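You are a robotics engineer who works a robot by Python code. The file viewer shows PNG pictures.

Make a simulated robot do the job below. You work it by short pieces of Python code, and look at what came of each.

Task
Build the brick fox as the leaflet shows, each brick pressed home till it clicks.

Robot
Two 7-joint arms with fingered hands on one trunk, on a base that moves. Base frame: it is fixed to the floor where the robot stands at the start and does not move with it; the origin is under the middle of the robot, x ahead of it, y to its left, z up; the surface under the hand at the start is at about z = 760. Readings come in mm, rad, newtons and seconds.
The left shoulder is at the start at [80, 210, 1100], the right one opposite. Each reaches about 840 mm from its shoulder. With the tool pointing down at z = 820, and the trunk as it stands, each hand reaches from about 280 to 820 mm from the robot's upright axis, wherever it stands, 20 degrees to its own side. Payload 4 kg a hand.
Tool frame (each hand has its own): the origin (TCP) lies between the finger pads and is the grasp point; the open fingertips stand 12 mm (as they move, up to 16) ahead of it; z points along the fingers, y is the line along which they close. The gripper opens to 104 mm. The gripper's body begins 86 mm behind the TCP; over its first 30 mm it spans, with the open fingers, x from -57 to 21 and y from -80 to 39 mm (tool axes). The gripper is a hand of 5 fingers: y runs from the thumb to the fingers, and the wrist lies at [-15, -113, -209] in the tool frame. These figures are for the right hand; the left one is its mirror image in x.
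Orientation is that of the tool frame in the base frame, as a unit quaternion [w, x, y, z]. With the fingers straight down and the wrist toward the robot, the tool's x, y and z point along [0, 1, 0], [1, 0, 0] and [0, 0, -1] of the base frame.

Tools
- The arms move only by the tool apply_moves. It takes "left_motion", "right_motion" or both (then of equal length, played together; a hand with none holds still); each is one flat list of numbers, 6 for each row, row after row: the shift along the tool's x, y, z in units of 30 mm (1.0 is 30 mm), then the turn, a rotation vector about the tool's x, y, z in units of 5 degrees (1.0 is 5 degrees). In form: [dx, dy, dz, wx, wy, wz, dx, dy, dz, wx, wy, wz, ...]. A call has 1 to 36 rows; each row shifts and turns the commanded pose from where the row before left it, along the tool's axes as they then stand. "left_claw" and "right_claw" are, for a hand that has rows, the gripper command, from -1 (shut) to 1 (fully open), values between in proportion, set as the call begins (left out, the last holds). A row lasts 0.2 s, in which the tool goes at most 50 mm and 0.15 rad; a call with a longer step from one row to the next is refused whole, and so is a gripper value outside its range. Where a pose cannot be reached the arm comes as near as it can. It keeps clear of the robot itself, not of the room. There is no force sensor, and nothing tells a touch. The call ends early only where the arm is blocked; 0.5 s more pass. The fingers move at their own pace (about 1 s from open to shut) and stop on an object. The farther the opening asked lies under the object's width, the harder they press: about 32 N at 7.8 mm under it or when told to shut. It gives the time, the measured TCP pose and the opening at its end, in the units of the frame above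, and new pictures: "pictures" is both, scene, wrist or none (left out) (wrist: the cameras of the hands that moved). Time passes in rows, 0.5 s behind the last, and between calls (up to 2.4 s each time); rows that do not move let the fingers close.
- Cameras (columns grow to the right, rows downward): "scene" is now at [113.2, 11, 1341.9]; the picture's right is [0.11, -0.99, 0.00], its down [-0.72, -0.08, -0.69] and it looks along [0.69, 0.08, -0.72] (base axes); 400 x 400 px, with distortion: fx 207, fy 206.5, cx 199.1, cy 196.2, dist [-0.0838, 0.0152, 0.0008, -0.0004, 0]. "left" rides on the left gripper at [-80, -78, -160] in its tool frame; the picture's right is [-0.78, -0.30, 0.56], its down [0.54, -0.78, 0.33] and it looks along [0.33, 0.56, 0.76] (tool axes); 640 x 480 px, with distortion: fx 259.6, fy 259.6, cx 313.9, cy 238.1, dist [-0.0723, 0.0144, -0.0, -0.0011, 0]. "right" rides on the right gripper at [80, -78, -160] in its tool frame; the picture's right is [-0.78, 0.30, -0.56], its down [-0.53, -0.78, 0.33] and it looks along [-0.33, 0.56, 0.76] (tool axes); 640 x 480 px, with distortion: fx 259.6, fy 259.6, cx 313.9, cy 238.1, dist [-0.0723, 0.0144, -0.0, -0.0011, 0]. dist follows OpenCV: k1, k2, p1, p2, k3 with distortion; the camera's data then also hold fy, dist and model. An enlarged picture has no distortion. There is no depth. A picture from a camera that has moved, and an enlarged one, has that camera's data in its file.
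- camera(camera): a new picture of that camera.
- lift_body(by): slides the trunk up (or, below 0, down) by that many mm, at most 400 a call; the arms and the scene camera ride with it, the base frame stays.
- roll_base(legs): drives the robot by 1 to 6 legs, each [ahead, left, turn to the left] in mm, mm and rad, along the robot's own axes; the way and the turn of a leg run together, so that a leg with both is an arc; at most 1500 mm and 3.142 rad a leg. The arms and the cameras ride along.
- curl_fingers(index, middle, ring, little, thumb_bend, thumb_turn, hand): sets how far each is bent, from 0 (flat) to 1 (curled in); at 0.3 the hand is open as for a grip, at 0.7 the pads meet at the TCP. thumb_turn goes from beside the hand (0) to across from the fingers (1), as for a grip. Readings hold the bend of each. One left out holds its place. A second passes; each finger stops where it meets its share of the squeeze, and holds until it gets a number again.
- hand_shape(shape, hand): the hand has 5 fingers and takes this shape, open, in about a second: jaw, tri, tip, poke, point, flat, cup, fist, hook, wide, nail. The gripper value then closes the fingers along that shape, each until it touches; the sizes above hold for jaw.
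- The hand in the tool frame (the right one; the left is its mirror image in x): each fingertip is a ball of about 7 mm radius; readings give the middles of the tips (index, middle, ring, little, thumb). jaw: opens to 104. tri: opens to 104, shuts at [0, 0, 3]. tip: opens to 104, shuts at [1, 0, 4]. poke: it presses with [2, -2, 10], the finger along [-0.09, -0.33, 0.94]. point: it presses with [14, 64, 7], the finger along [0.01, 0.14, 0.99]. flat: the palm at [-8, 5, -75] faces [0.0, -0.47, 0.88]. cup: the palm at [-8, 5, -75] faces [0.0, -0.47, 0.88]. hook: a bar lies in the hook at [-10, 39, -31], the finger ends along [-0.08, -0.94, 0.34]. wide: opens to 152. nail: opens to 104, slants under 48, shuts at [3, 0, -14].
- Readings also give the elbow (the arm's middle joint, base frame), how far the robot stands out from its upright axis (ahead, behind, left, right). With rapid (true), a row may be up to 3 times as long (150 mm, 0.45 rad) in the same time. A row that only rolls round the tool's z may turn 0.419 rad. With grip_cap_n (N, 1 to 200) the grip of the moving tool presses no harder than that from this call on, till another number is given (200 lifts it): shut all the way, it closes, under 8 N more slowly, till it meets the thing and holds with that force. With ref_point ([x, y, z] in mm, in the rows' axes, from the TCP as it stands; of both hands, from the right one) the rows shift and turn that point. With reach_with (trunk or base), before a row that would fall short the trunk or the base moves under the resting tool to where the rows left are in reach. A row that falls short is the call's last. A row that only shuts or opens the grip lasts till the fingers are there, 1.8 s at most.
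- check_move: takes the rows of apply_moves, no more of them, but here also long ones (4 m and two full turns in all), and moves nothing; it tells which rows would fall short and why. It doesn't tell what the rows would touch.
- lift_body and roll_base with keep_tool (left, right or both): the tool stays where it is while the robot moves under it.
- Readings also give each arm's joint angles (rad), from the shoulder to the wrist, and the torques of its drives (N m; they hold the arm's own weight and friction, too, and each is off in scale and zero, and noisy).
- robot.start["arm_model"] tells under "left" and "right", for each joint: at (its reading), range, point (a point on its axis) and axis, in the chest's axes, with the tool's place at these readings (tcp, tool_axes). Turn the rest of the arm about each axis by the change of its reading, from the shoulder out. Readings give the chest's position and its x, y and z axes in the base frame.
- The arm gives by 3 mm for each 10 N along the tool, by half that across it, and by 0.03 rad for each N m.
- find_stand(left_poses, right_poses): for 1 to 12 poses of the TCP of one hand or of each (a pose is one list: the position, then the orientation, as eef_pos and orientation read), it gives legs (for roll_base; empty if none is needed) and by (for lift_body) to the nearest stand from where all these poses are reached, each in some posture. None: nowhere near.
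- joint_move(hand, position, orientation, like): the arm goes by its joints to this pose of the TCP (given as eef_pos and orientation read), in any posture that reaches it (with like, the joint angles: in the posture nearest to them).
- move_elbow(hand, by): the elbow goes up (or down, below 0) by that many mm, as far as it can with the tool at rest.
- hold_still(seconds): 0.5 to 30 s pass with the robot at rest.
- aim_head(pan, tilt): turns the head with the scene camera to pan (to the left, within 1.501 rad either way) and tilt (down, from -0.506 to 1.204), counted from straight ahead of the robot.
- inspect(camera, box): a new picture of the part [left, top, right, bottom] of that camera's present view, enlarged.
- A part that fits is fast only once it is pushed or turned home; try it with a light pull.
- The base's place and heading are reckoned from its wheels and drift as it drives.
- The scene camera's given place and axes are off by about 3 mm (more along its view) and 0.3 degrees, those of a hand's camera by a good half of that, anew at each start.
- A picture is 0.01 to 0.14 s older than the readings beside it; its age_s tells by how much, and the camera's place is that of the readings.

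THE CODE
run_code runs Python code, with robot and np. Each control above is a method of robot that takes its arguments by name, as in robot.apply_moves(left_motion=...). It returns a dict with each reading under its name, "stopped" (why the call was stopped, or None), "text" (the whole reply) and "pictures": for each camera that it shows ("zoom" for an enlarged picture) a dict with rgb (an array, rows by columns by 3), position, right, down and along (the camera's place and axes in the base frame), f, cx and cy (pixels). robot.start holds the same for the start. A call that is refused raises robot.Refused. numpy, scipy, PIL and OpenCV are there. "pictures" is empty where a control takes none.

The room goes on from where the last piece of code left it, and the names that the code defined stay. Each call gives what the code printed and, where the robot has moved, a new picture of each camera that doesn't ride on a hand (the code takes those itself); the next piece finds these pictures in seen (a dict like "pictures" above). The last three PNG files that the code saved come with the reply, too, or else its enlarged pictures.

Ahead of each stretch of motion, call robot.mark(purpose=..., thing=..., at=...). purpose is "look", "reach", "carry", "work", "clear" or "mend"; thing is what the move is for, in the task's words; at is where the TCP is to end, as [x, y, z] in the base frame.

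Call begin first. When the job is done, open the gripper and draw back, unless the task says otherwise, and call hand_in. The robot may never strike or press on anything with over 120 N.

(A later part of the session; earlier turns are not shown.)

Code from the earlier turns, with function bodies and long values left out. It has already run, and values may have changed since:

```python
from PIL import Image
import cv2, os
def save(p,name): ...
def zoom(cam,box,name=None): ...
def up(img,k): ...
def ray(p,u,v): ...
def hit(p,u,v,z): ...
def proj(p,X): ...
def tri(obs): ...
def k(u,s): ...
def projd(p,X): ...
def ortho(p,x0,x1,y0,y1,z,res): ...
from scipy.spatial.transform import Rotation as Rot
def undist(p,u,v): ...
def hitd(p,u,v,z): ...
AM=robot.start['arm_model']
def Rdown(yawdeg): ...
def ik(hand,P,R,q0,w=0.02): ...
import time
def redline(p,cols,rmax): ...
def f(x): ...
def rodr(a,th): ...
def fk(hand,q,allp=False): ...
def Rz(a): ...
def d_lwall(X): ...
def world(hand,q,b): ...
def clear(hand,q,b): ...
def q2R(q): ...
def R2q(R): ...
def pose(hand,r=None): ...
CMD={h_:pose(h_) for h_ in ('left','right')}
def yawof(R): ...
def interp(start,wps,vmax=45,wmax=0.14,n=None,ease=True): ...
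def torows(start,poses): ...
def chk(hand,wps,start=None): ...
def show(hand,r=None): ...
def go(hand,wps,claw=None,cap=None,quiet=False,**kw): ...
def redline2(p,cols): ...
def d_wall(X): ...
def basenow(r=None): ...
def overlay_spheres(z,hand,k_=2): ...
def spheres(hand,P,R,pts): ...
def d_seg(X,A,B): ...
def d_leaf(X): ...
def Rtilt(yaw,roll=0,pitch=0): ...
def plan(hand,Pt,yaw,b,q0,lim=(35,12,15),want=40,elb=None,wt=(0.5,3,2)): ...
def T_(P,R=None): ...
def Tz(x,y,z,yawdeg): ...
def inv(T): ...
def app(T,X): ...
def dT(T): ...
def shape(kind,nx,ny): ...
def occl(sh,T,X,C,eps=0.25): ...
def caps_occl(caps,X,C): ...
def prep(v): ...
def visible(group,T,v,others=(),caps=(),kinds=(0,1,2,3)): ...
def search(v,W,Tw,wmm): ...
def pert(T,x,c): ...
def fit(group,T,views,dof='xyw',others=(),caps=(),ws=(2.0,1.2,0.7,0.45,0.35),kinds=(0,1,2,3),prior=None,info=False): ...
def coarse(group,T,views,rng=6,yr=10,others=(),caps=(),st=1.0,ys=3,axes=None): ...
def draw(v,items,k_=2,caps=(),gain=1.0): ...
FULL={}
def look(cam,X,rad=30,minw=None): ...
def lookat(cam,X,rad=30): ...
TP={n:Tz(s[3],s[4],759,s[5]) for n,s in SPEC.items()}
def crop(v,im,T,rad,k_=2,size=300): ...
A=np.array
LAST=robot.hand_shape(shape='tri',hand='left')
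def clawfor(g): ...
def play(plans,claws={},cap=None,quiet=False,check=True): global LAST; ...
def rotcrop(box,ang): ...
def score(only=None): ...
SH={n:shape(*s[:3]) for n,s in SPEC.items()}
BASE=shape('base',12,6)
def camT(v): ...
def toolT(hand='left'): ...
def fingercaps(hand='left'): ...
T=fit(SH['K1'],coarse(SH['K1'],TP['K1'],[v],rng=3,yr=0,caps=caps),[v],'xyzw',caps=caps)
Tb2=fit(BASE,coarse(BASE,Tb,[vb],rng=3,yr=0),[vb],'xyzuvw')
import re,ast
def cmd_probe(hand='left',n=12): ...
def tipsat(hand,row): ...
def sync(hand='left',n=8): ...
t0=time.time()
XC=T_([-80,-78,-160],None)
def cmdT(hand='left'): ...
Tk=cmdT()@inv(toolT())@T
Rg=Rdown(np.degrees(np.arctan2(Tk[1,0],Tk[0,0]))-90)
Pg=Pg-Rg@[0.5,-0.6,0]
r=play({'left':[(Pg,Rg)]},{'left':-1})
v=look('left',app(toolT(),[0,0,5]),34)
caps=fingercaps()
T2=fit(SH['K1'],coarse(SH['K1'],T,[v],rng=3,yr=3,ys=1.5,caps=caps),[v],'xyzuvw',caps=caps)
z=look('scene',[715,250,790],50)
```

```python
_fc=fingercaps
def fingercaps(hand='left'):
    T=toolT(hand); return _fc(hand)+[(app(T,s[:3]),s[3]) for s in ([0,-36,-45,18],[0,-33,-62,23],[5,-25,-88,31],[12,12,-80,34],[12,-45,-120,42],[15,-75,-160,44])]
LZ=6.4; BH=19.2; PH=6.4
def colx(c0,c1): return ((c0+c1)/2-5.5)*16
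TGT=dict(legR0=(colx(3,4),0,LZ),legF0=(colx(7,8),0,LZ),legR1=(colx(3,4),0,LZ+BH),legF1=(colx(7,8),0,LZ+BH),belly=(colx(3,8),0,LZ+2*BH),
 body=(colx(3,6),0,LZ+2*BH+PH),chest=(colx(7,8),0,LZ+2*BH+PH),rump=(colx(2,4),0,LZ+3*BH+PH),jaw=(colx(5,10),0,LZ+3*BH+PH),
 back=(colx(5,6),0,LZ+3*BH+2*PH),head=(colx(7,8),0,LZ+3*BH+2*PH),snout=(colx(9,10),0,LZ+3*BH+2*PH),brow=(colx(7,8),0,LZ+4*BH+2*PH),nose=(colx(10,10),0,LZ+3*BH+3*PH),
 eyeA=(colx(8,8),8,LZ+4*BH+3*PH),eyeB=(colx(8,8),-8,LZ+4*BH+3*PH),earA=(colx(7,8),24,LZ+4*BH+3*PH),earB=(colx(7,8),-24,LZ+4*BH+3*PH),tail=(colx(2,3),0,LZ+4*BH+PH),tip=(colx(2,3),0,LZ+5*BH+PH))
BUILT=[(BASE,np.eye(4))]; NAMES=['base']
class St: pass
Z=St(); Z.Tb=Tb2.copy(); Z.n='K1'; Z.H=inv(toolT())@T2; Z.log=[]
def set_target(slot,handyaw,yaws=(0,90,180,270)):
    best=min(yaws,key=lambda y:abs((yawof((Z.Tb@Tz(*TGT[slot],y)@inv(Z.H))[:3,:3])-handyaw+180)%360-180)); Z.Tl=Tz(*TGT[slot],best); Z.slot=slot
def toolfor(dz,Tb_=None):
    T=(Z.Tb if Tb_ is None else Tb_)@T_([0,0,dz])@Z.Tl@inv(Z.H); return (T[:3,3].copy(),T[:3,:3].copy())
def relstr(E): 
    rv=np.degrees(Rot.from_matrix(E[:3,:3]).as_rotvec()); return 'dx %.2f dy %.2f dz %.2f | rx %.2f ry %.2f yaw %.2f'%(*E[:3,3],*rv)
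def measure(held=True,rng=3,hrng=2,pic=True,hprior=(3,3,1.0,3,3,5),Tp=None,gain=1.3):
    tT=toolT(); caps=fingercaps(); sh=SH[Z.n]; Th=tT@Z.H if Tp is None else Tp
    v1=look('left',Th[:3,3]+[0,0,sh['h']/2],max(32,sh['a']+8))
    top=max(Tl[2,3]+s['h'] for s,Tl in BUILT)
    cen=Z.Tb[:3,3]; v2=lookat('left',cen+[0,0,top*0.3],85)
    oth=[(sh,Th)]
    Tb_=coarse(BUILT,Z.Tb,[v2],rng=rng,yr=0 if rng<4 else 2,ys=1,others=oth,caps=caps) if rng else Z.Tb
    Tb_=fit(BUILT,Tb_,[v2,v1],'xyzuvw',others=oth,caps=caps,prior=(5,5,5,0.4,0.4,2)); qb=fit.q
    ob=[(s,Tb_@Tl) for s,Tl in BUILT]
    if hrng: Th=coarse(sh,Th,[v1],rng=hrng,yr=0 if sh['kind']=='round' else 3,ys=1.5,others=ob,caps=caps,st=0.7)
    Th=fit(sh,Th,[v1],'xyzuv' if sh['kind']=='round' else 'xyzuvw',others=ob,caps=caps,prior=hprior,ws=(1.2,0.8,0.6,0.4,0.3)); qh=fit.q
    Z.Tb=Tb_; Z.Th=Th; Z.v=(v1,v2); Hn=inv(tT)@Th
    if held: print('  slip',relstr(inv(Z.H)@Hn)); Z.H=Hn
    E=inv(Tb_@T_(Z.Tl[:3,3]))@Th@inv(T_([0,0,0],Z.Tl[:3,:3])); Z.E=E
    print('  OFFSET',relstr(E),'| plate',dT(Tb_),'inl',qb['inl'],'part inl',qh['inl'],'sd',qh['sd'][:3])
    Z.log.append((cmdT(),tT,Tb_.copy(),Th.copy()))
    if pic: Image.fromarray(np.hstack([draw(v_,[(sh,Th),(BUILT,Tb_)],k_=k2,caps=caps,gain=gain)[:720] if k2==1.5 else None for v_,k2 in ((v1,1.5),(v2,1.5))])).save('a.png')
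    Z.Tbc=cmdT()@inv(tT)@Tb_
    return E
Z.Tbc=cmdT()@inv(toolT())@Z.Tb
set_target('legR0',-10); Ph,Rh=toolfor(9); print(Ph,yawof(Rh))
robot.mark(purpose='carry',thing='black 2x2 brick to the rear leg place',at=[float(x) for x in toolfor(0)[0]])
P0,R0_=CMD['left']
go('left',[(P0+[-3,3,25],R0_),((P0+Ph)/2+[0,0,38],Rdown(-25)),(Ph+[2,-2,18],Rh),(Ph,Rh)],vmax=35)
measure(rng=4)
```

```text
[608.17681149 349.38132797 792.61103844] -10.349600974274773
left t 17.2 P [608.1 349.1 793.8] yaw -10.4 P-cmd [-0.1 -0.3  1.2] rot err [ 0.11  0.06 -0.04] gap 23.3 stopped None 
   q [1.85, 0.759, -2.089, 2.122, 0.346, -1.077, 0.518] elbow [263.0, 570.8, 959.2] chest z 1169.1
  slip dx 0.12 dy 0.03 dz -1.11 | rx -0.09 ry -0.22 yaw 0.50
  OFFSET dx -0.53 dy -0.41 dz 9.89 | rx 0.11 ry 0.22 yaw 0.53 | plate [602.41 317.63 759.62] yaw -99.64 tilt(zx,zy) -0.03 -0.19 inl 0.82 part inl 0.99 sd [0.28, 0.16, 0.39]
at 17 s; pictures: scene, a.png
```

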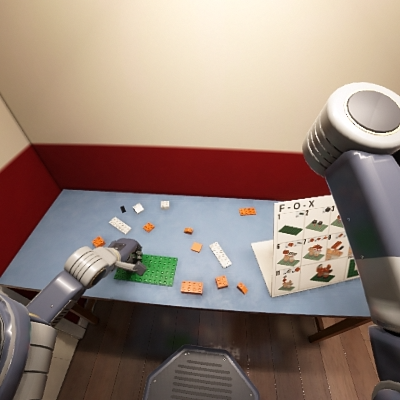

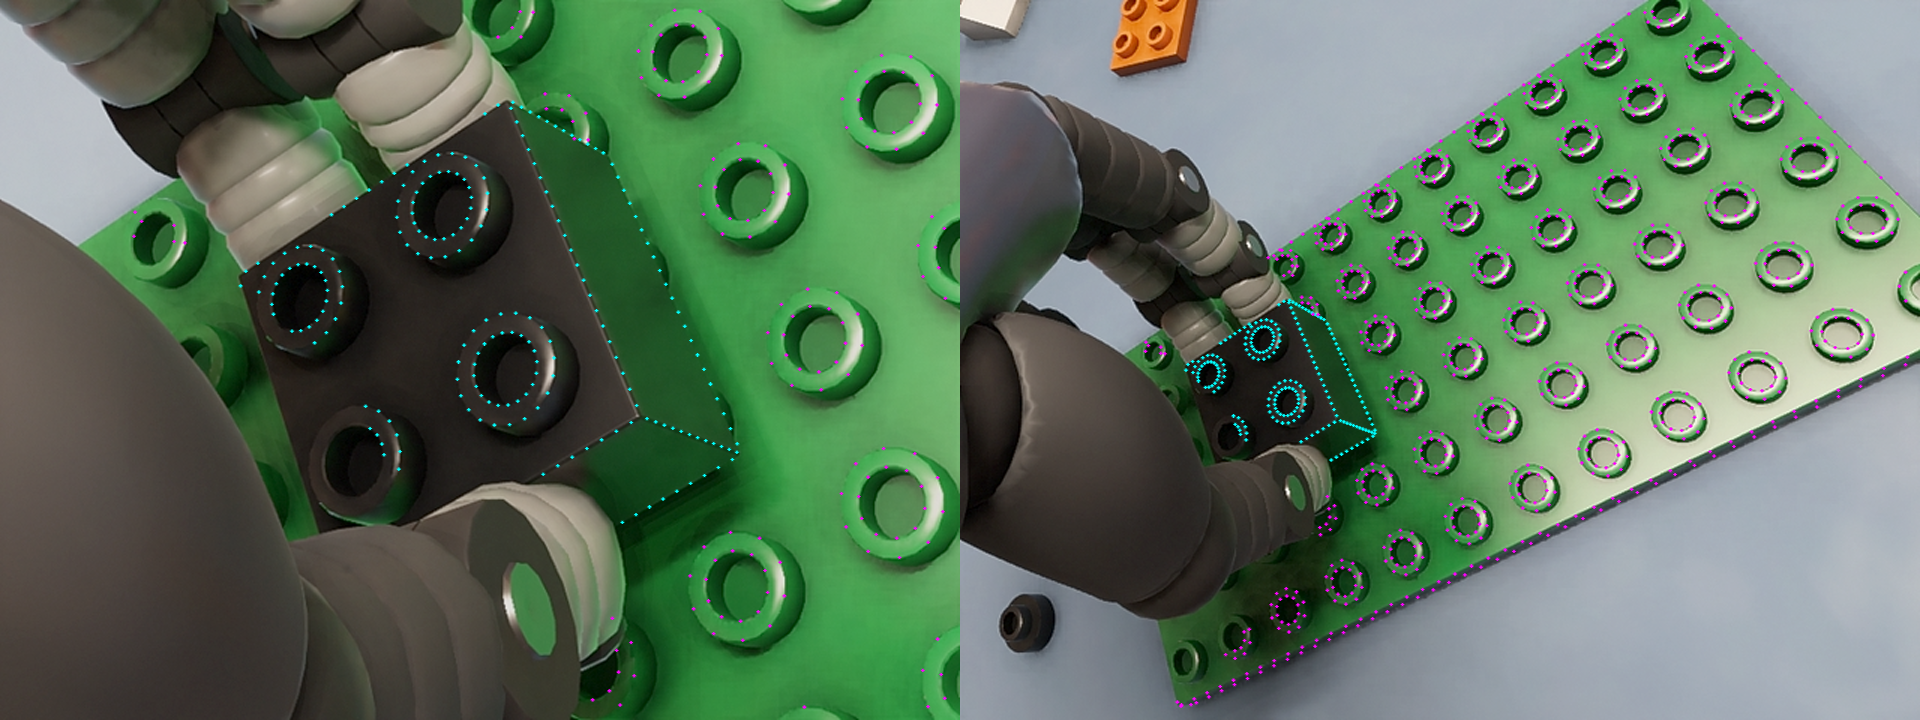

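```python
robot.mark(purpose='work',thing='press black 2x2 brick home',at=[float(x) for x in toolfor(0,Z.Tbc)[0]])
play({'left':[toolfor(5.5,Z.Tbc),toolfor(3.0,Z.Tbc),toolfor(1.5,Z.Tbc)]}); print(LAST['left_joint torques'])
Tc0=Z.Tbc.copy(); H0=Z.H.copy()
measure(rng=0)
```

```text
left t 18.2 P [608.7 348.4 785.5] yaw -10.7 P-cmd [ 0.2 -0.5  1.3] rot err [-0.09  0.03  0.17] gap 23.1 stopped None 
   q [1.789, 0.84, -2.11, 2.1, 0.351, -1.009, 0.611] elbow [275.4, 590.2, 980.8] chest z 1169.6
[-1.0, 5.62, 3.86, 4.84, -0.08, 0.61, 0.16]
  slip dx -1.43 dy -0.53 dz 0.68 | rx -0.28 ry 0.00 yaw -0.48
  OFFSET dx 0.99 dy 0.30 dz 4.55 | rx 0.65 ry 0.08 yaw -0.03 | plate [602.62 316.89 757.49] yaw -99.88 tilt(zx,zy) 0.31 0.03 inl 0.41 part inl 0.98 sd [0.32, 0.16, 0.41]
at 18 s; pictures: scene, a.png
```

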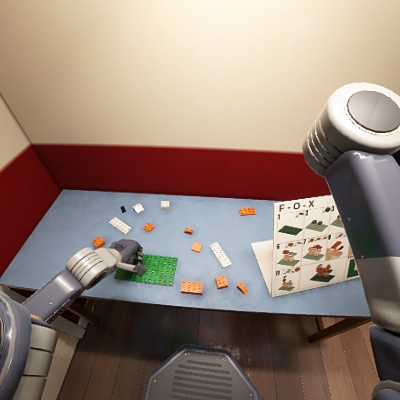

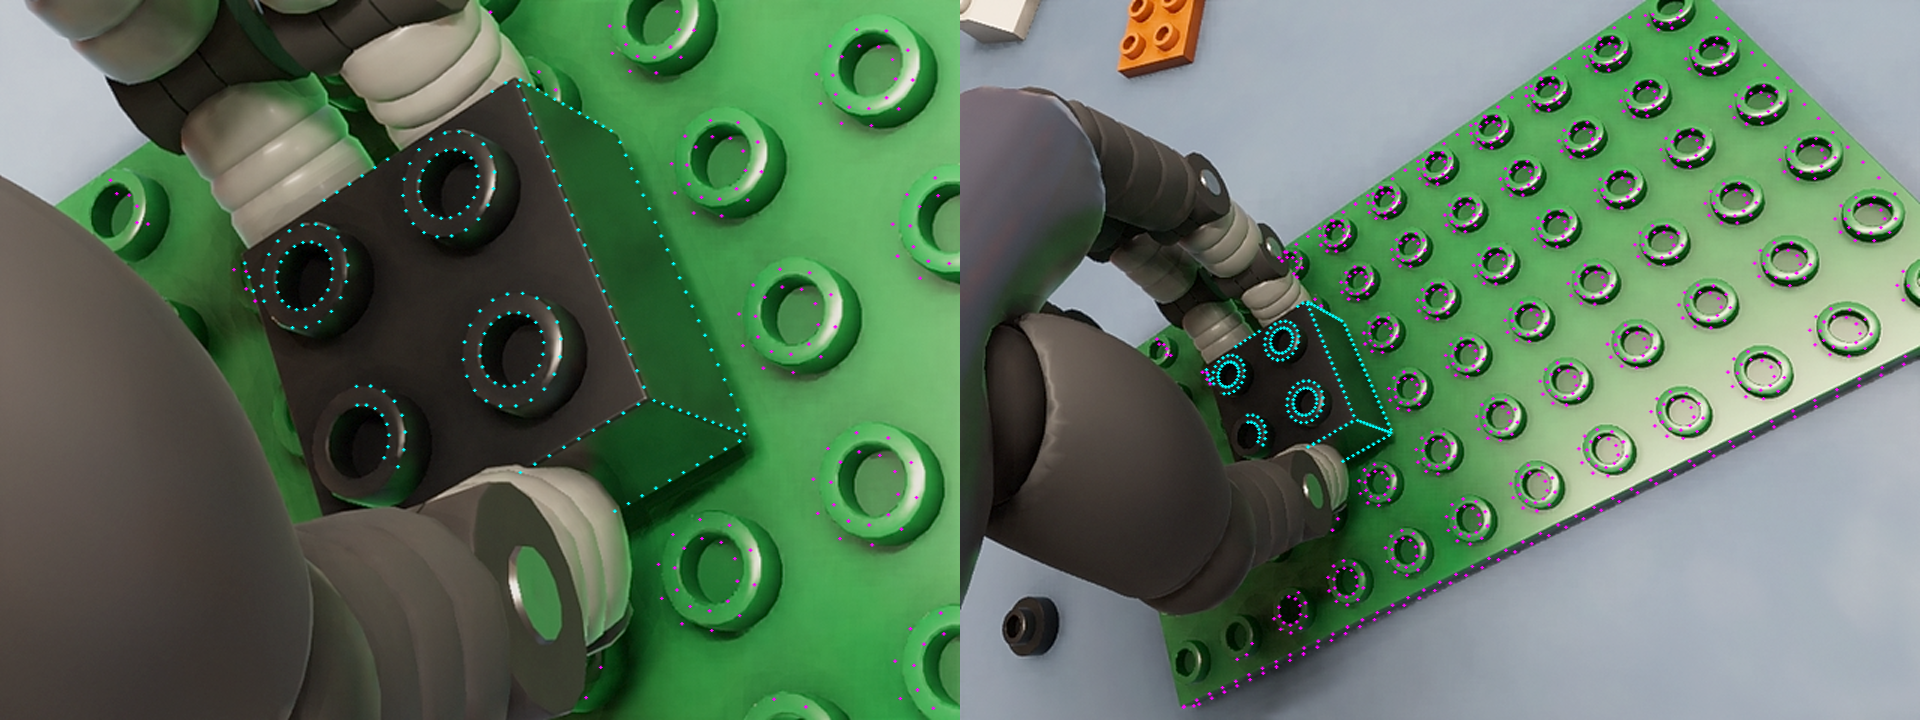

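```python
def snap():
    p=robot.camera(camera='left')['pictures']['left']; FULL['left']=p; Z.tT=camT(p)@inv(XC); return Z.tT
def toolT(hand='left'): return Z.tT if hand=='left' else T_(*pose(hand))
def measure(held=True,rng=3,hrng=2,pic=True,hprior=(3,3,1.5,3,3,5),Tp=None,gain=1.3):
    tT=snap(); caps=fingercaps(); sh=SH[Z.n]; Th=tT@Z.H if Tp is None else Tp
    v1=lookat('left',Th[:3,3]+[0,0,sh['h']/2],max(32,sh['a']+8))
    top=max(Tl[2,3]+s['h'] for s,Tl in BUILT)
    T0=Z.Tb0.copy(); v2=lookat('left',T0[:3,3]+[0,0,top*0.4],85)
    oth=[(sh,Th)]
    Tb_=coarse(BUILT,T0,[v2],rng=rng,yr=0 if rng<4 else 2,ys=1,others=oth,caps=caps,st=0.75)
    Tb_=fit(BUILT,Tb_,[v2,v1],'xyzuvw',others=oth,caps=caps,prior=(5,5,5,0.4,0.4,2),ws=(1.0,0.8,0.6,0.45,0.35,0.3)); qb=fit.q
    ob=[(s,Tb_@Tl) for s,Tl in BUILT]
    if hrng: Th=coarse(sh,Th,[v1],rng=hrng,yr=0 if sh['kind']=='round' else 3,ys=1.5,others=ob,caps=caps,st=0.5)
    Th=fit(sh,Th,[v1],'xyzuv' if sh['kind']=='round' else 'xyzuvw',others=ob,caps=caps,prior=hprior,ws=(1.0,0.8,0.6,0.4,0.3,0.3)); qh=fit.q
    Z.Tb=Tb_; Z.Th=Th; Z.v=(v1,v2); Hn=inv(tT)@Th
    if held: print('  slip',relstr(inv(Z.H)@Hn)); Z.H=Hn
    E=inv(Tb_@T_(Z.Tl[:3,3]))@Th@inv(T_([0,0,0],Z.Tl[:3,:3])); Z.E=E
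    print('  OFFSET',relstr(E),'| plate',dT(Tb_),'inl',qb['inl'],'part inl',qh['inl'],'sd',qh['sd'][:3])
    Z.log.append((cmdT(),tT,Tb_.copy(),Th.copy()))
    if pic: Image.fromarray(np.hstack([draw(v_,[(sh,Th),(BUILT,Tb_)],k_=1.5,caps=caps,gain=gain) for v_ in (v1,v2)])).save('a.png')
    Z.Tbc=cmdT()@inv(tT)@Tb_
    print('  plate by cmd',dT(Z.Tbc))
    return E
Z.Tb0=Tz(602.4,317.6,760.0,-99.62); Z.log.pop(); Z.H=H0.copy()
print('before',dT(Tc0)); measure(); print(inv(T_(*pose('left')))@Z.tT)
```

```text
before [602.54 317.84 758.48] yaw -99.60 tilt(zx,zy) -0.09 -0.08
  slip dx 1.45 dy 0.01 dz 0.77 | rx -0.32 ry -0.34 yaw -0.27
  OFFSET dx -0.47 dy 0.62 dz 2.41 | rx 0.43 ry -0.08 yaw -0.10 | plate [602.28 315.56 759.43] yaw -99.79 tilt(zx,zy) 0.01 -0.09 inl 0.83 part inl 0.99 sd [0.39, 0.18, 0.53]
  plate by cmd [601.98 319.00 758.11] yaw -99.77 tilt(zx,zy) -0.06 -0.51
[[ 9.99976964e-01 -3.43250762e-03 -5.85577696e-03 -2.70882718e+00]
 [ 3.43408832e-03  9.99994070e-01  2.59904072e-04  7.10114859e-01]
 [ 5.85485011e-03 -2.80007340e-04  9.99982821e-01  2.34151372e-01]
 [ 0.00000000e+00  0.00000000e+00  0.00000000e+00  1.00000000e+00]]
at 18 s; pictures: a.png
```

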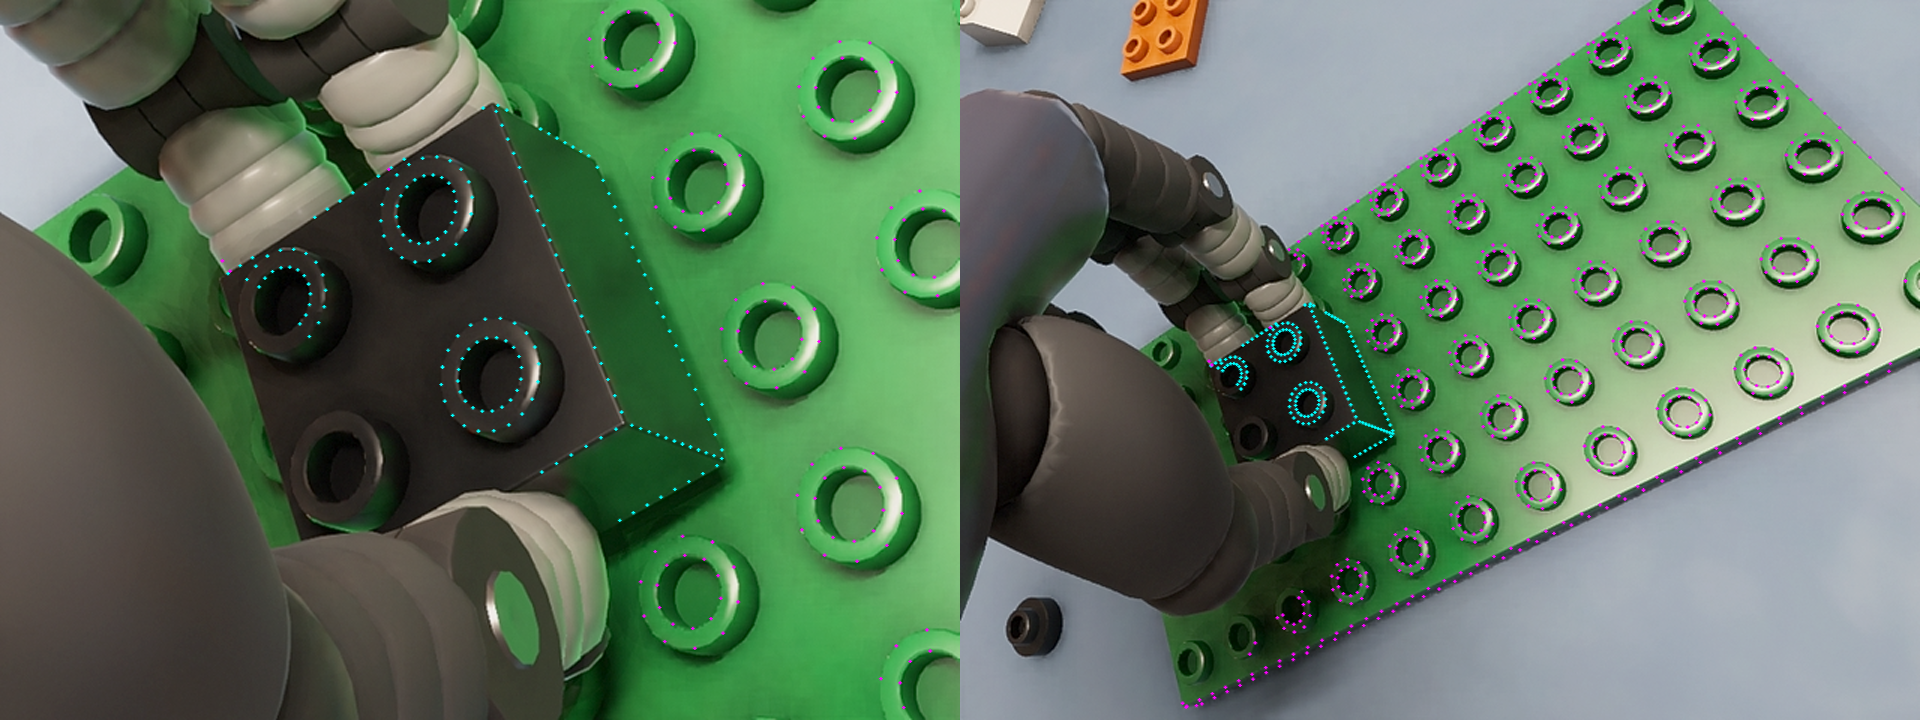

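```python
def nudge(dx=0,dy=0,dz=0,dyaw=0):
    # shift in plate axes, turn about the held part
    P,R=CMD['left']; c=app(cmdT(),Z.H[:3,3]); Q=Rz(np.radians(dyaw))
    return (c+Q@(P-c)+Rz(np.radians(-99.6))@[dx,dy,dz],Q@R)
play({'left':[nudge(0.3,-0.4,-2),nudge(0.3,-0.4,-4)]}); print(LAST['left_joint torques'])
measure()
```

```text
left t 18.9 P [608.7 348.6 785.5] yaw -10.9 P-cmd [ 0.6 -0.   5.3] rot err [-0.21 -0.37  0.02] gap 23.5 stopped None 
   q [1.751, 0.89, -2.126, 2.094, 0.342, -0.979, 0.681] elbow [286.8, 601.3, 990.7] chest z 1171.7
[-1.65, 5.95, 2.31, 2.68, 0.4, -0.16, 0.09]
  slip dx 0.15 dy 0.16 dz 0.59 | rx -0.09 ry -0.20 yaw 0.03
  OFFSET dx -0.44 dy 0.54 dz 2.05 | rx 0.76 ry 0.15 yaw -0.17 | plate [603.49 317.54 759.69] yaw -99.70 tilt(zx,zy) 0.00 -0.14 inl 0.82 part inl 0.98 sd [0.4, 0.18, 0.54]
  plate by cmd [601.50 318.95 755.07] yaw -99.67 tilt(zx,zy) 0.19 -0.53
at 19 s; pictures: scene, a.png
```

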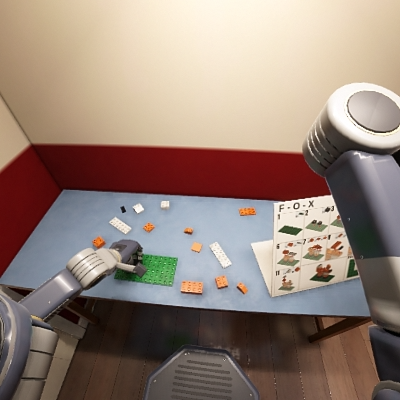

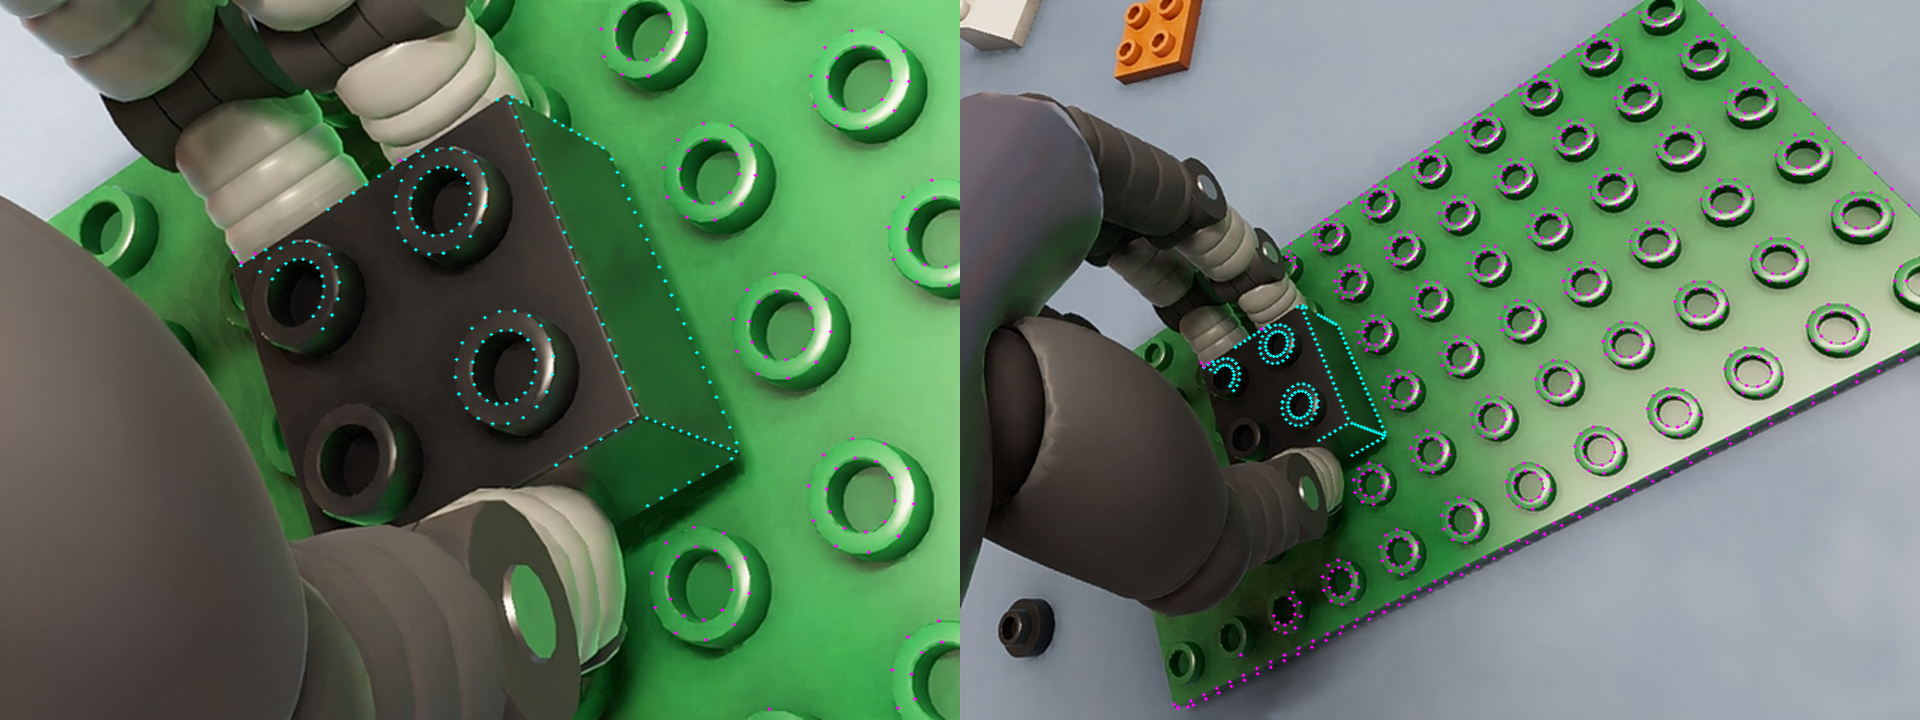

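```python
play({'left':[nudge(0,0,-2),nudge(0,0,-4)]}); print(LAST['left_joint torques'])
measure()
```

```text
left t 19.6 P [608.  348.5 782.2] yaw -10.9 P-cmd [-0.1 -0.1  6. ] rot err [-0.21 -0.37  0.02] gap 23.7 stopped None 
   q [1.71, 0.939, -2.142, 2.087, 0.332, -0.951, 0.754] elbow [297.2, 610.5, 1001.5] chest z 1171.5
[-1.16, 5.7, 1.86, 1.65, 0.34, -0.16, 0.09]
  slip dx 0.26 dy -0.08 dz -0.12 | rx -0.03 ry -0.13 yaw -0.09
  OFFSET dx -0.60 dy 0.74 dz -1.03 | rx 0.78 ry 0.24 yaw -0.21 | plate [602.23 317.96 759.19] yaw -99.71 tilt(zx,zy) 0.05 -0.10 inl 0.83 part inl 0.99 sd [0.51, 0.26, 0.63]
  plate by cmd [601.39 319.03 754.01] yaw -99.72 tilt(zx,zy) 0.17 -0.57
at 20 s; pictures: scene, a.png
```

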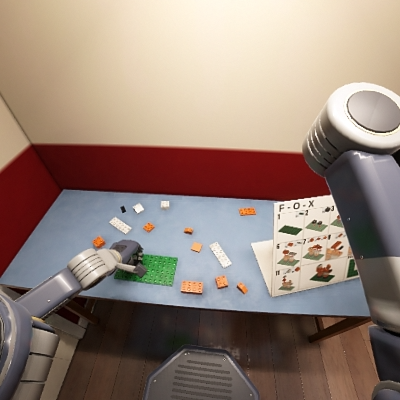

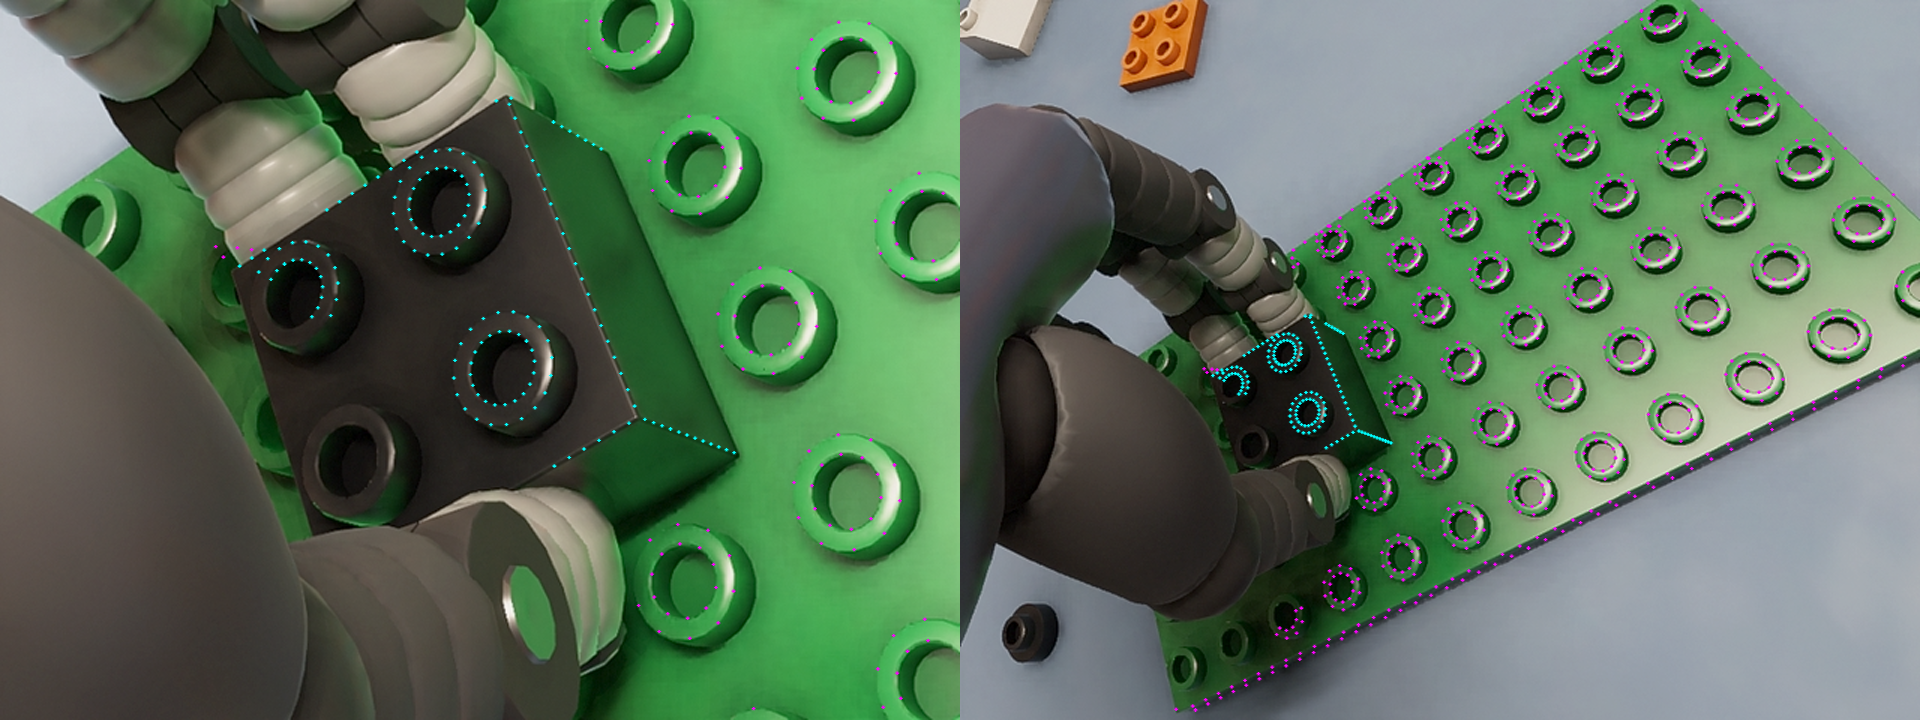

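```python
v1,v2=Z.v; caps=fingercaps(); Tseat=Z.Tb@Z.Tl
for mode,gam in (('log',0),('g',0.6),('g',1.0),('g',1.6)):
    def prep(v):
        x=np.asarray(v['rgb']).astype(np.float32)
        return cv2.GaussianBlur(np.log(x+20) if mode=='log' else (x/110)**gam/gam*1.5,(0,0),0.7)
    Tb_=fit(BUILT,Z.Tb,[v2,v1],'xyzuvw',others=[(SH['K1'],Tseat)],caps=caps,prior=(5,5,5,0.4,0.4,2),ws=(0.6,0.45,0.35,0.3)); qb=fit.q
    Th=fit(SH['K1'],Tseat,[v1],'xyzuvw',caps=caps,prior=(3,3,3,3,3,5),ws=(0.6,0.4,0.3,0.3,0.3))
    E=inv(Tb_@T_(Z.Tl[:3,3]))@Th@inv(T_([0,0,0],Z.Tl[:3,:3])); print(mode,gam,relstr(E),dT(Tb_),qb['inl'],fit.q)
vz=lookat('left',Tseat[:3,3]+[0,0,10],20)
Image.fromarray(draw(vz,[(SH['K1'],Tseat),(BUILT,Z.Tb)],k_=2,caps=caps,gain=1.8)).save('a.png')
```

```text
log 0 dx -0.38 dy 0.48 dz -0.70 | rx 0.60 ry 0.06 yaw -0.17 [602.23 317.96 759.19] yaw -99.71 tilt(zx,zy) 0.06 -0.11 0.83 {'n': 194, 'inl': 0.98, 'med': 0.038, 'sd': [0.39, 0.18, 0.54, 0.27, 0.34, 0.21]}
g 0.6 dx -0.39 dy 0.50 dz -0.71 | rx 0.64 ry 0.06 yaw -0.18 [602.23 317.96 759.20] yaw -99.71 tilt(zx,zy) 0.07 -0.11 0.81 {'n': 194, 'inl': 0.98, 'med': 0.039, 'sd': [0.4, 0.18, 0.54, 0.27, 0.34, 0.21]}
g 1.0 dx -0.38 dy 0.49 dz -0.73 | rx 0.64 ry 0.04 yaw -0.19 [602.23 317.95 759.24] yaw -99.70 tilt(zx,zy) 0.10 -0.11 0.78 {'n': 195, 'inl': 0.98, 'med': 0.042, 'sd': [0.41, 0.18, 0.55, 0.28, 0.35, 0.22]}
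g 1.6 dx -0.42 dy 0.55 dz -0.85 | rx 0.62 ry -0.00 yaw -0.21 [602.24 317.94 759.25] yaw -99.70 tilt(zx,zy) 0.09 -0.10 0.74 {'n': 193, 'inl': 0.96, 'med': 0.043, 'sd': [0.47, 0.2, 0.63, 0.29, 0.41, 0.23]}
at 20 s; pictures: a.png
```

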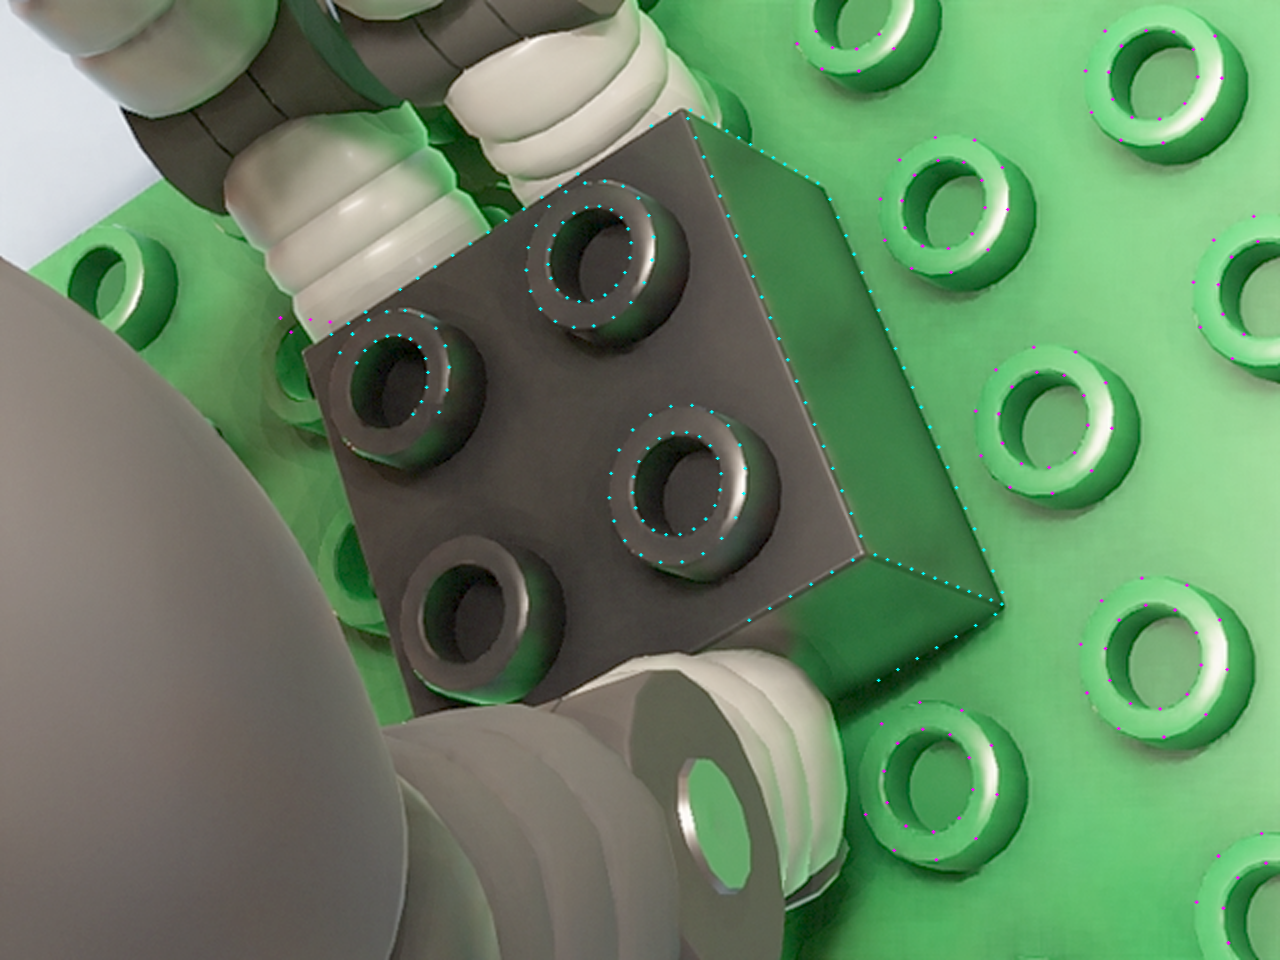

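```python
def prep(v):
    if 'lg' not in v: v['lg']=cv2.GaussianBlur(np.log(np.asarray(v['rgb']).astype(np.float32)+20),(0,0),0.7)
    return v['lg']
def fingercaps(hand='left'):
    T=toolT(hand); return _fc(hand)+[(app(T,s[:3]),s[3]) for s in ([0,-36,-45,15],[0,-33,-62,19.5],[5,-25,-88,27],[12,12,-80,31],[12,-45,-120,39],[15,-75,-160,42])]
play({'left':[nudge(0,0,-3),nudge(0,0,-3),nudge(0,0,2),nudge(0,0,7)]}); print(LAST['left_joint torques'])
measure()
z=look('scene',[600,315,770],110); Image.fromarray(up(z['rgb'],2)).save('b.png')
```

```text
left t 20.8 P [607.3 348.7 782.5] yaw -10.9 P-cmd [-0.8  0.1 -0.7] rot err [-0.25  0.04  0.01] gap 22.5 stopped None 
   q [1.669, 1.002, -2.147, 2.1, 0.34, -0.941, 0.826] elbow [307.3, 619.2, 1018.7] chest z 1168.2
[-0.79, 6.32, 5.31, 4.66, -0.44, 0.69, 0.14]
  slip dx -1.05 dy 0.34 dz -0.18 | rx 0.23 ry -0.21 yaw 0.26
  OFFSET dx -0.34 dy 0.38 dz -0.58 | rx 0.42 ry 0.08 yaw -0.16 | plate [601.49 316.61 761.39] yaw -99.50 tilt(zx,zy) 0.16 -0.41 inl 0.85 part inl 0.99 sd [0.37, 0.19, 0.47]
  plate by cmd [601.40 318.28 760.16] yaw -99.52 tilt(zx,zy) -0.01 -0.91
at 21 s; pictures: scene, a.png, b.png
```

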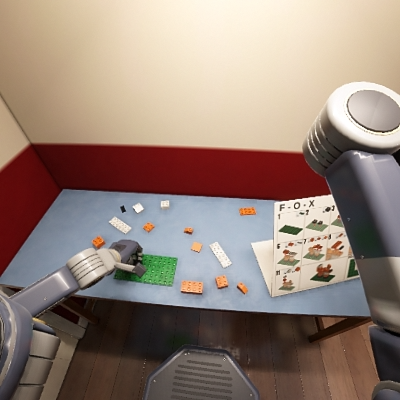

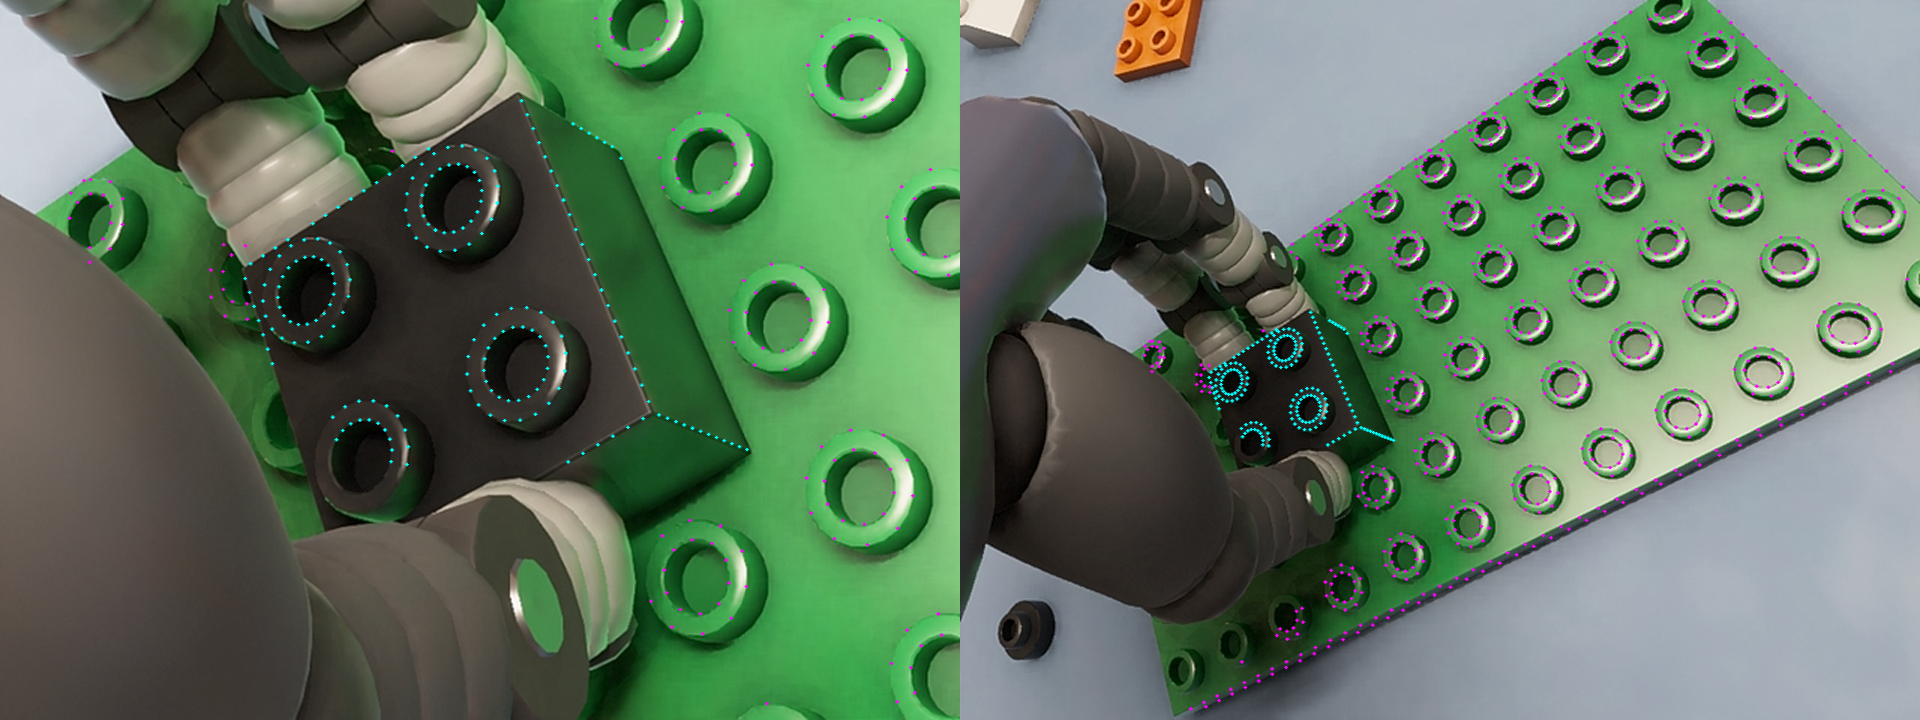

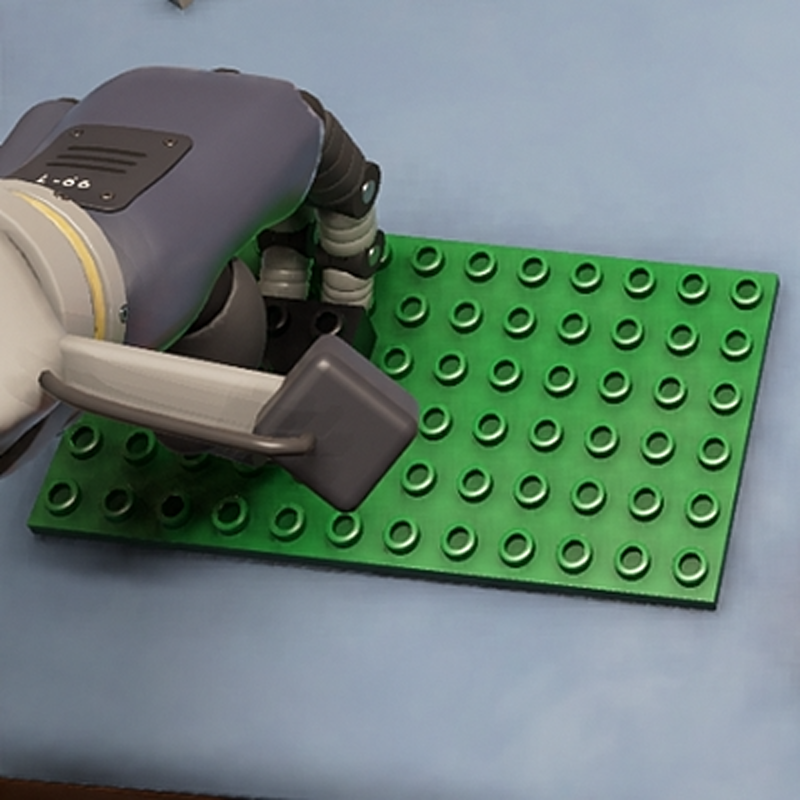

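```python
SHO=np.array(AM['left']['point'][1]); WR=np.array([15,-113,-209.])
def arm_geo(P,R,b,sw):
    S=Rz(b[2])@SHO+[b[0],b[1],b[3]]; W=P+R@WR; d=np.linalg.norm(W-S)
    if d>598: return None,d
    u=(W-S)/d; dn=np.array([0,0,-1.]); dn-=u*(dn@u); dn/=np.linalg.norm(dn); lf=np.cross(u,dn); lf*=np.sign(np.cross([0,0,1],u)@lf)
    E=(S+W)/2+np.sqrt(301**2-d*d/4)*(np.cos(np.radians(sw))*dn+np.sin(np.radians(sw))*lf)
    pts=np.zeros((7,3)); pts[1]=S; pts[3]=E; pts[5]=W
    return pts,d
def cl(P,R,b,sw):
    pts,d=arm_geo(P,R,b,sw)
    if pts is None: return -99,-99,d
    X,r=spheres('left',P,R,pts); return (d_leaf(X)-r).min(),(d_wall(X)-r).min(),d
def swivel(r=None):
    r=r or LAST; b=basenow(r); P,R=pose('left',r); E=np.array(r['left_elbow']); return min(range(-90,181,2),key=lambda s:np.linalg.norm(arm_geo(P,R,b,s)[0][3]-E))
print('swivel now',swivel())
for b in ([320,60,-0.7,1170],[320,40,-0.6,1170],[320,20,-0.6,1170],[320,60,-0.85,1170],[320,60,-0.7,1230],[315,0,-0.45,1170]):
    out=[]
    for n,yaws in (('OC',[-78.4]),('OD',[-89.8]),('K2',[-48.9])):
        P=TP[n][:3,3]+[0,0,17]; best=None
        for yaw in yaws:
          for roll in range(-35,36,5):
            R=Rtilt(yaw,roll,0); c=np.array([cl(P,R,b,sw) for sw in (30,60,90)]); m=c[:,:2].min()
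            if best is None or m>best[0]: best=(m,roll,c[:,0].round(),c[:,1].min().round(),c[0,2].round())
        out.append((n,)+best[1:])
    print(b,*out,sep='\n    ')
```

```text
swivel now 72
[320, 60, -0.7, 1170]
    ('OC', 15, array([28., 28., 28.]), np.float64(30.0), np.float64(424.0))
    ('OD', 10, array([30., 30., 30.]), np.float64(31.0), np.float64(494.0))
    ('K2', -10, array([10., 10., 10.]), np.float64(1.0), np.float64(535.0))
[320, 40, -0.6, 1170]
    ('OC', 15, array([28., 28., 28.]), np.float64(30.0), np.float64(429.0))
    ('OD', 10, array([30., 30., 30.]), np.float64(31.0), np.float64(499.0))
    ('K2', -10, array([10., 10., 10.]), np.float64(1.0), np.float64(539.0))
[320, 20, -0.6, 1170]
    ('OC', 15, array([28., 28., 28.]), np.float64(30.0), np.float64(415.0))
    ('OD', 10, array([30., 30., 30.]), np.float64(31.0), np.float64(484.0))
    ('K2', -10, array([10., 10., 10.]), np.float64(1.0), np.float64(523.0))
[320, 60, -0.85, 1170]
    ('OC', 15, array([28., 28., 28.]), np.float64(30.0), np.float64(395.0))
    ('OD', 10, array([30., 30., 30.]), np.float64(31.0), np.float64(464.0))
    ('K2', -10, array([10., 10., 10.]), np.float64(1.0), np.float64(504.0))
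[320, 60, -0.7, 1230]
    ('OC', 15, array([28., 28., 28.]), np.float64(30.0), np.float64(454.0))
    ('OD', 10, array([30., 30., 30.]), np.float64(31.0), np.float64(520.0))
    ('K2', -15, array([ 1., 26., 26.]), np.float64(-1.0), np.float64(558.0))
[315, 0, -0.45, 1170]
    ('OC', 15, array([28., 28., 28.]), np.float64(30.0), np.float64(434.0))
    ('OD', 10, array([30., 30., 30.]), np.float64(31.0), np.float64(503.0))
    ('K2', -15, array([ 7., 26., 26.]), np.float64(-1.0), np.float64(540.0))
at 21 s; pictures: none, as the robot has not moved
```

```python
def clinfo(P,R,b,sw):
    pts,d=arm_geo(P,R,b,sw); X,r=spheres('left',P,R,pts); dl=d_leaf(X)-r; dw=d_wall(X)-r
    return 'leaf %.0f (#%d) wall %.0f (#%d) reach %.0f elbow %s'%(dl.min(),dl.argmin(),dw.min(),dw.argmin(),d,pts[3].round())
b=[315,30,-0.7,1170]
for n,y0 in (('K2',-48.9),('K2',-138.9),('OD',-89.8),('OC',-78.4)):
    P=TP[n][:3,3]+[0,0,17]
    for dy,pm in ((0,0),(0,8),(10,0),(10,8),(18,8)):
        best=None
        for yaw in {y0-dy,y0,y0+dy}:
          for roll in range(-35,36,5):
            for pitch in {-pm,0,pm}:
              R=Rtilt(yaw,roll,pitch); m=min(min(cl(P,R,b,sw)[:2]) for sw in (50,80))-0.05*abs(roll)
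              if best is None or m>best[0]: best=(m,yaw,roll,pitch)
        if best[0]>-90: print(n,best[1:],clinfo(P,Rtilt(*best[1:]),b,65))
```

```text
K2 (-48.9, -10, 0) leaf 10 (#3) wall 1 (#10) reach 513 elbow [ 739.   28. 1013.]
K2 (-48.9, -10, -8) leaf 13 (#3) wall 5 (#10) reach 495 elbow [ 739.   48. 1000.]
K2 (-58.9, 0, 0) leaf 2 (#3) wall 5 (#10) reach 518 elbow [ 735.   14. 1017.]
K2 (-38.9, -15, -8) leaf 12 (#3) wall 7 (#10) reach 491 elbow [737.  49. 997.]
K2 (-66.9, 0, -8) leaf 14 (#3) wall 9 (#10) reach 501 elbow [ 741.   45. 1005.]
K2 (-138.9, 35, 0) leaf 27 (#9) wall 35 (#0) reach 520 elbow [ 746.   58. 1005.]
K2 (-138.9, 25, 8) leaf 28 (#7) wall 28 (#0) reach 541 elbow [ 741.   15. 1026.]
K2 (-128.9, 25, 0) leaf 34 (#7) wall 33 (#0) reach 528 elbow [ 745.   39. 1014.]
K2 (-128.9, 30, -8) leaf 36 (#7) wall 35 (#0) reach 517 elbow [ 745.   67. 1000.]
K2 (-120.9, 25, -8) leaf 38 (#7) wall 42 (#0) reach 515 elbow [ 746.   62. 1003.]
OD (-89.8, 10, 0) leaf 30 (#3) wall 31 (#10) reach 474 elbow [ 754.   86. 1005.]
OD (-89.8, 15, -8) leaf 33 (#3) wall 37 (#10) reach 452 elbow [750. 113. 993.]
OD (-99.8, 15, 0) leaf 41 (#3) wall 42 (#10) reach 472 elbow [ 754.   91. 1004.]
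OD (-99.8, 20, -8) leaf 48 (#3) wall 46 (#10) reach 453 elbow [749. 120. 991.]
OD (-107.8, 20, 0) leaf 50 (#9) wall 52 (#10) reach 468 elbow [ 754.   98. 1001.]
OC (-78.4, 15, 0) leaf 28 (#3) wall 30 (#10) reach 405 elbow [750. 163. 993.]
OC (-78.4, 15, 0) leaf 28 (#3) wall 30 (#10) reach 405 elbow [750. 163. 993.]
OC (-88.4, 10, 0) leaf 31 (#3) wall 30 (#10) reach 419 elbow [751. 172. 996.]
OC (-88.4, 15, 8) leaf 34 (#3) wall 33 (#10) reach 425 elbow [ 757.  143. 1001.]
OC (-96.4, 10, -8) leaf 40 (#3) wall 34 (#10) reach 422 elbow [741. 198. 989.]
at 21 s; pictures: none, as the robot has not moved
```

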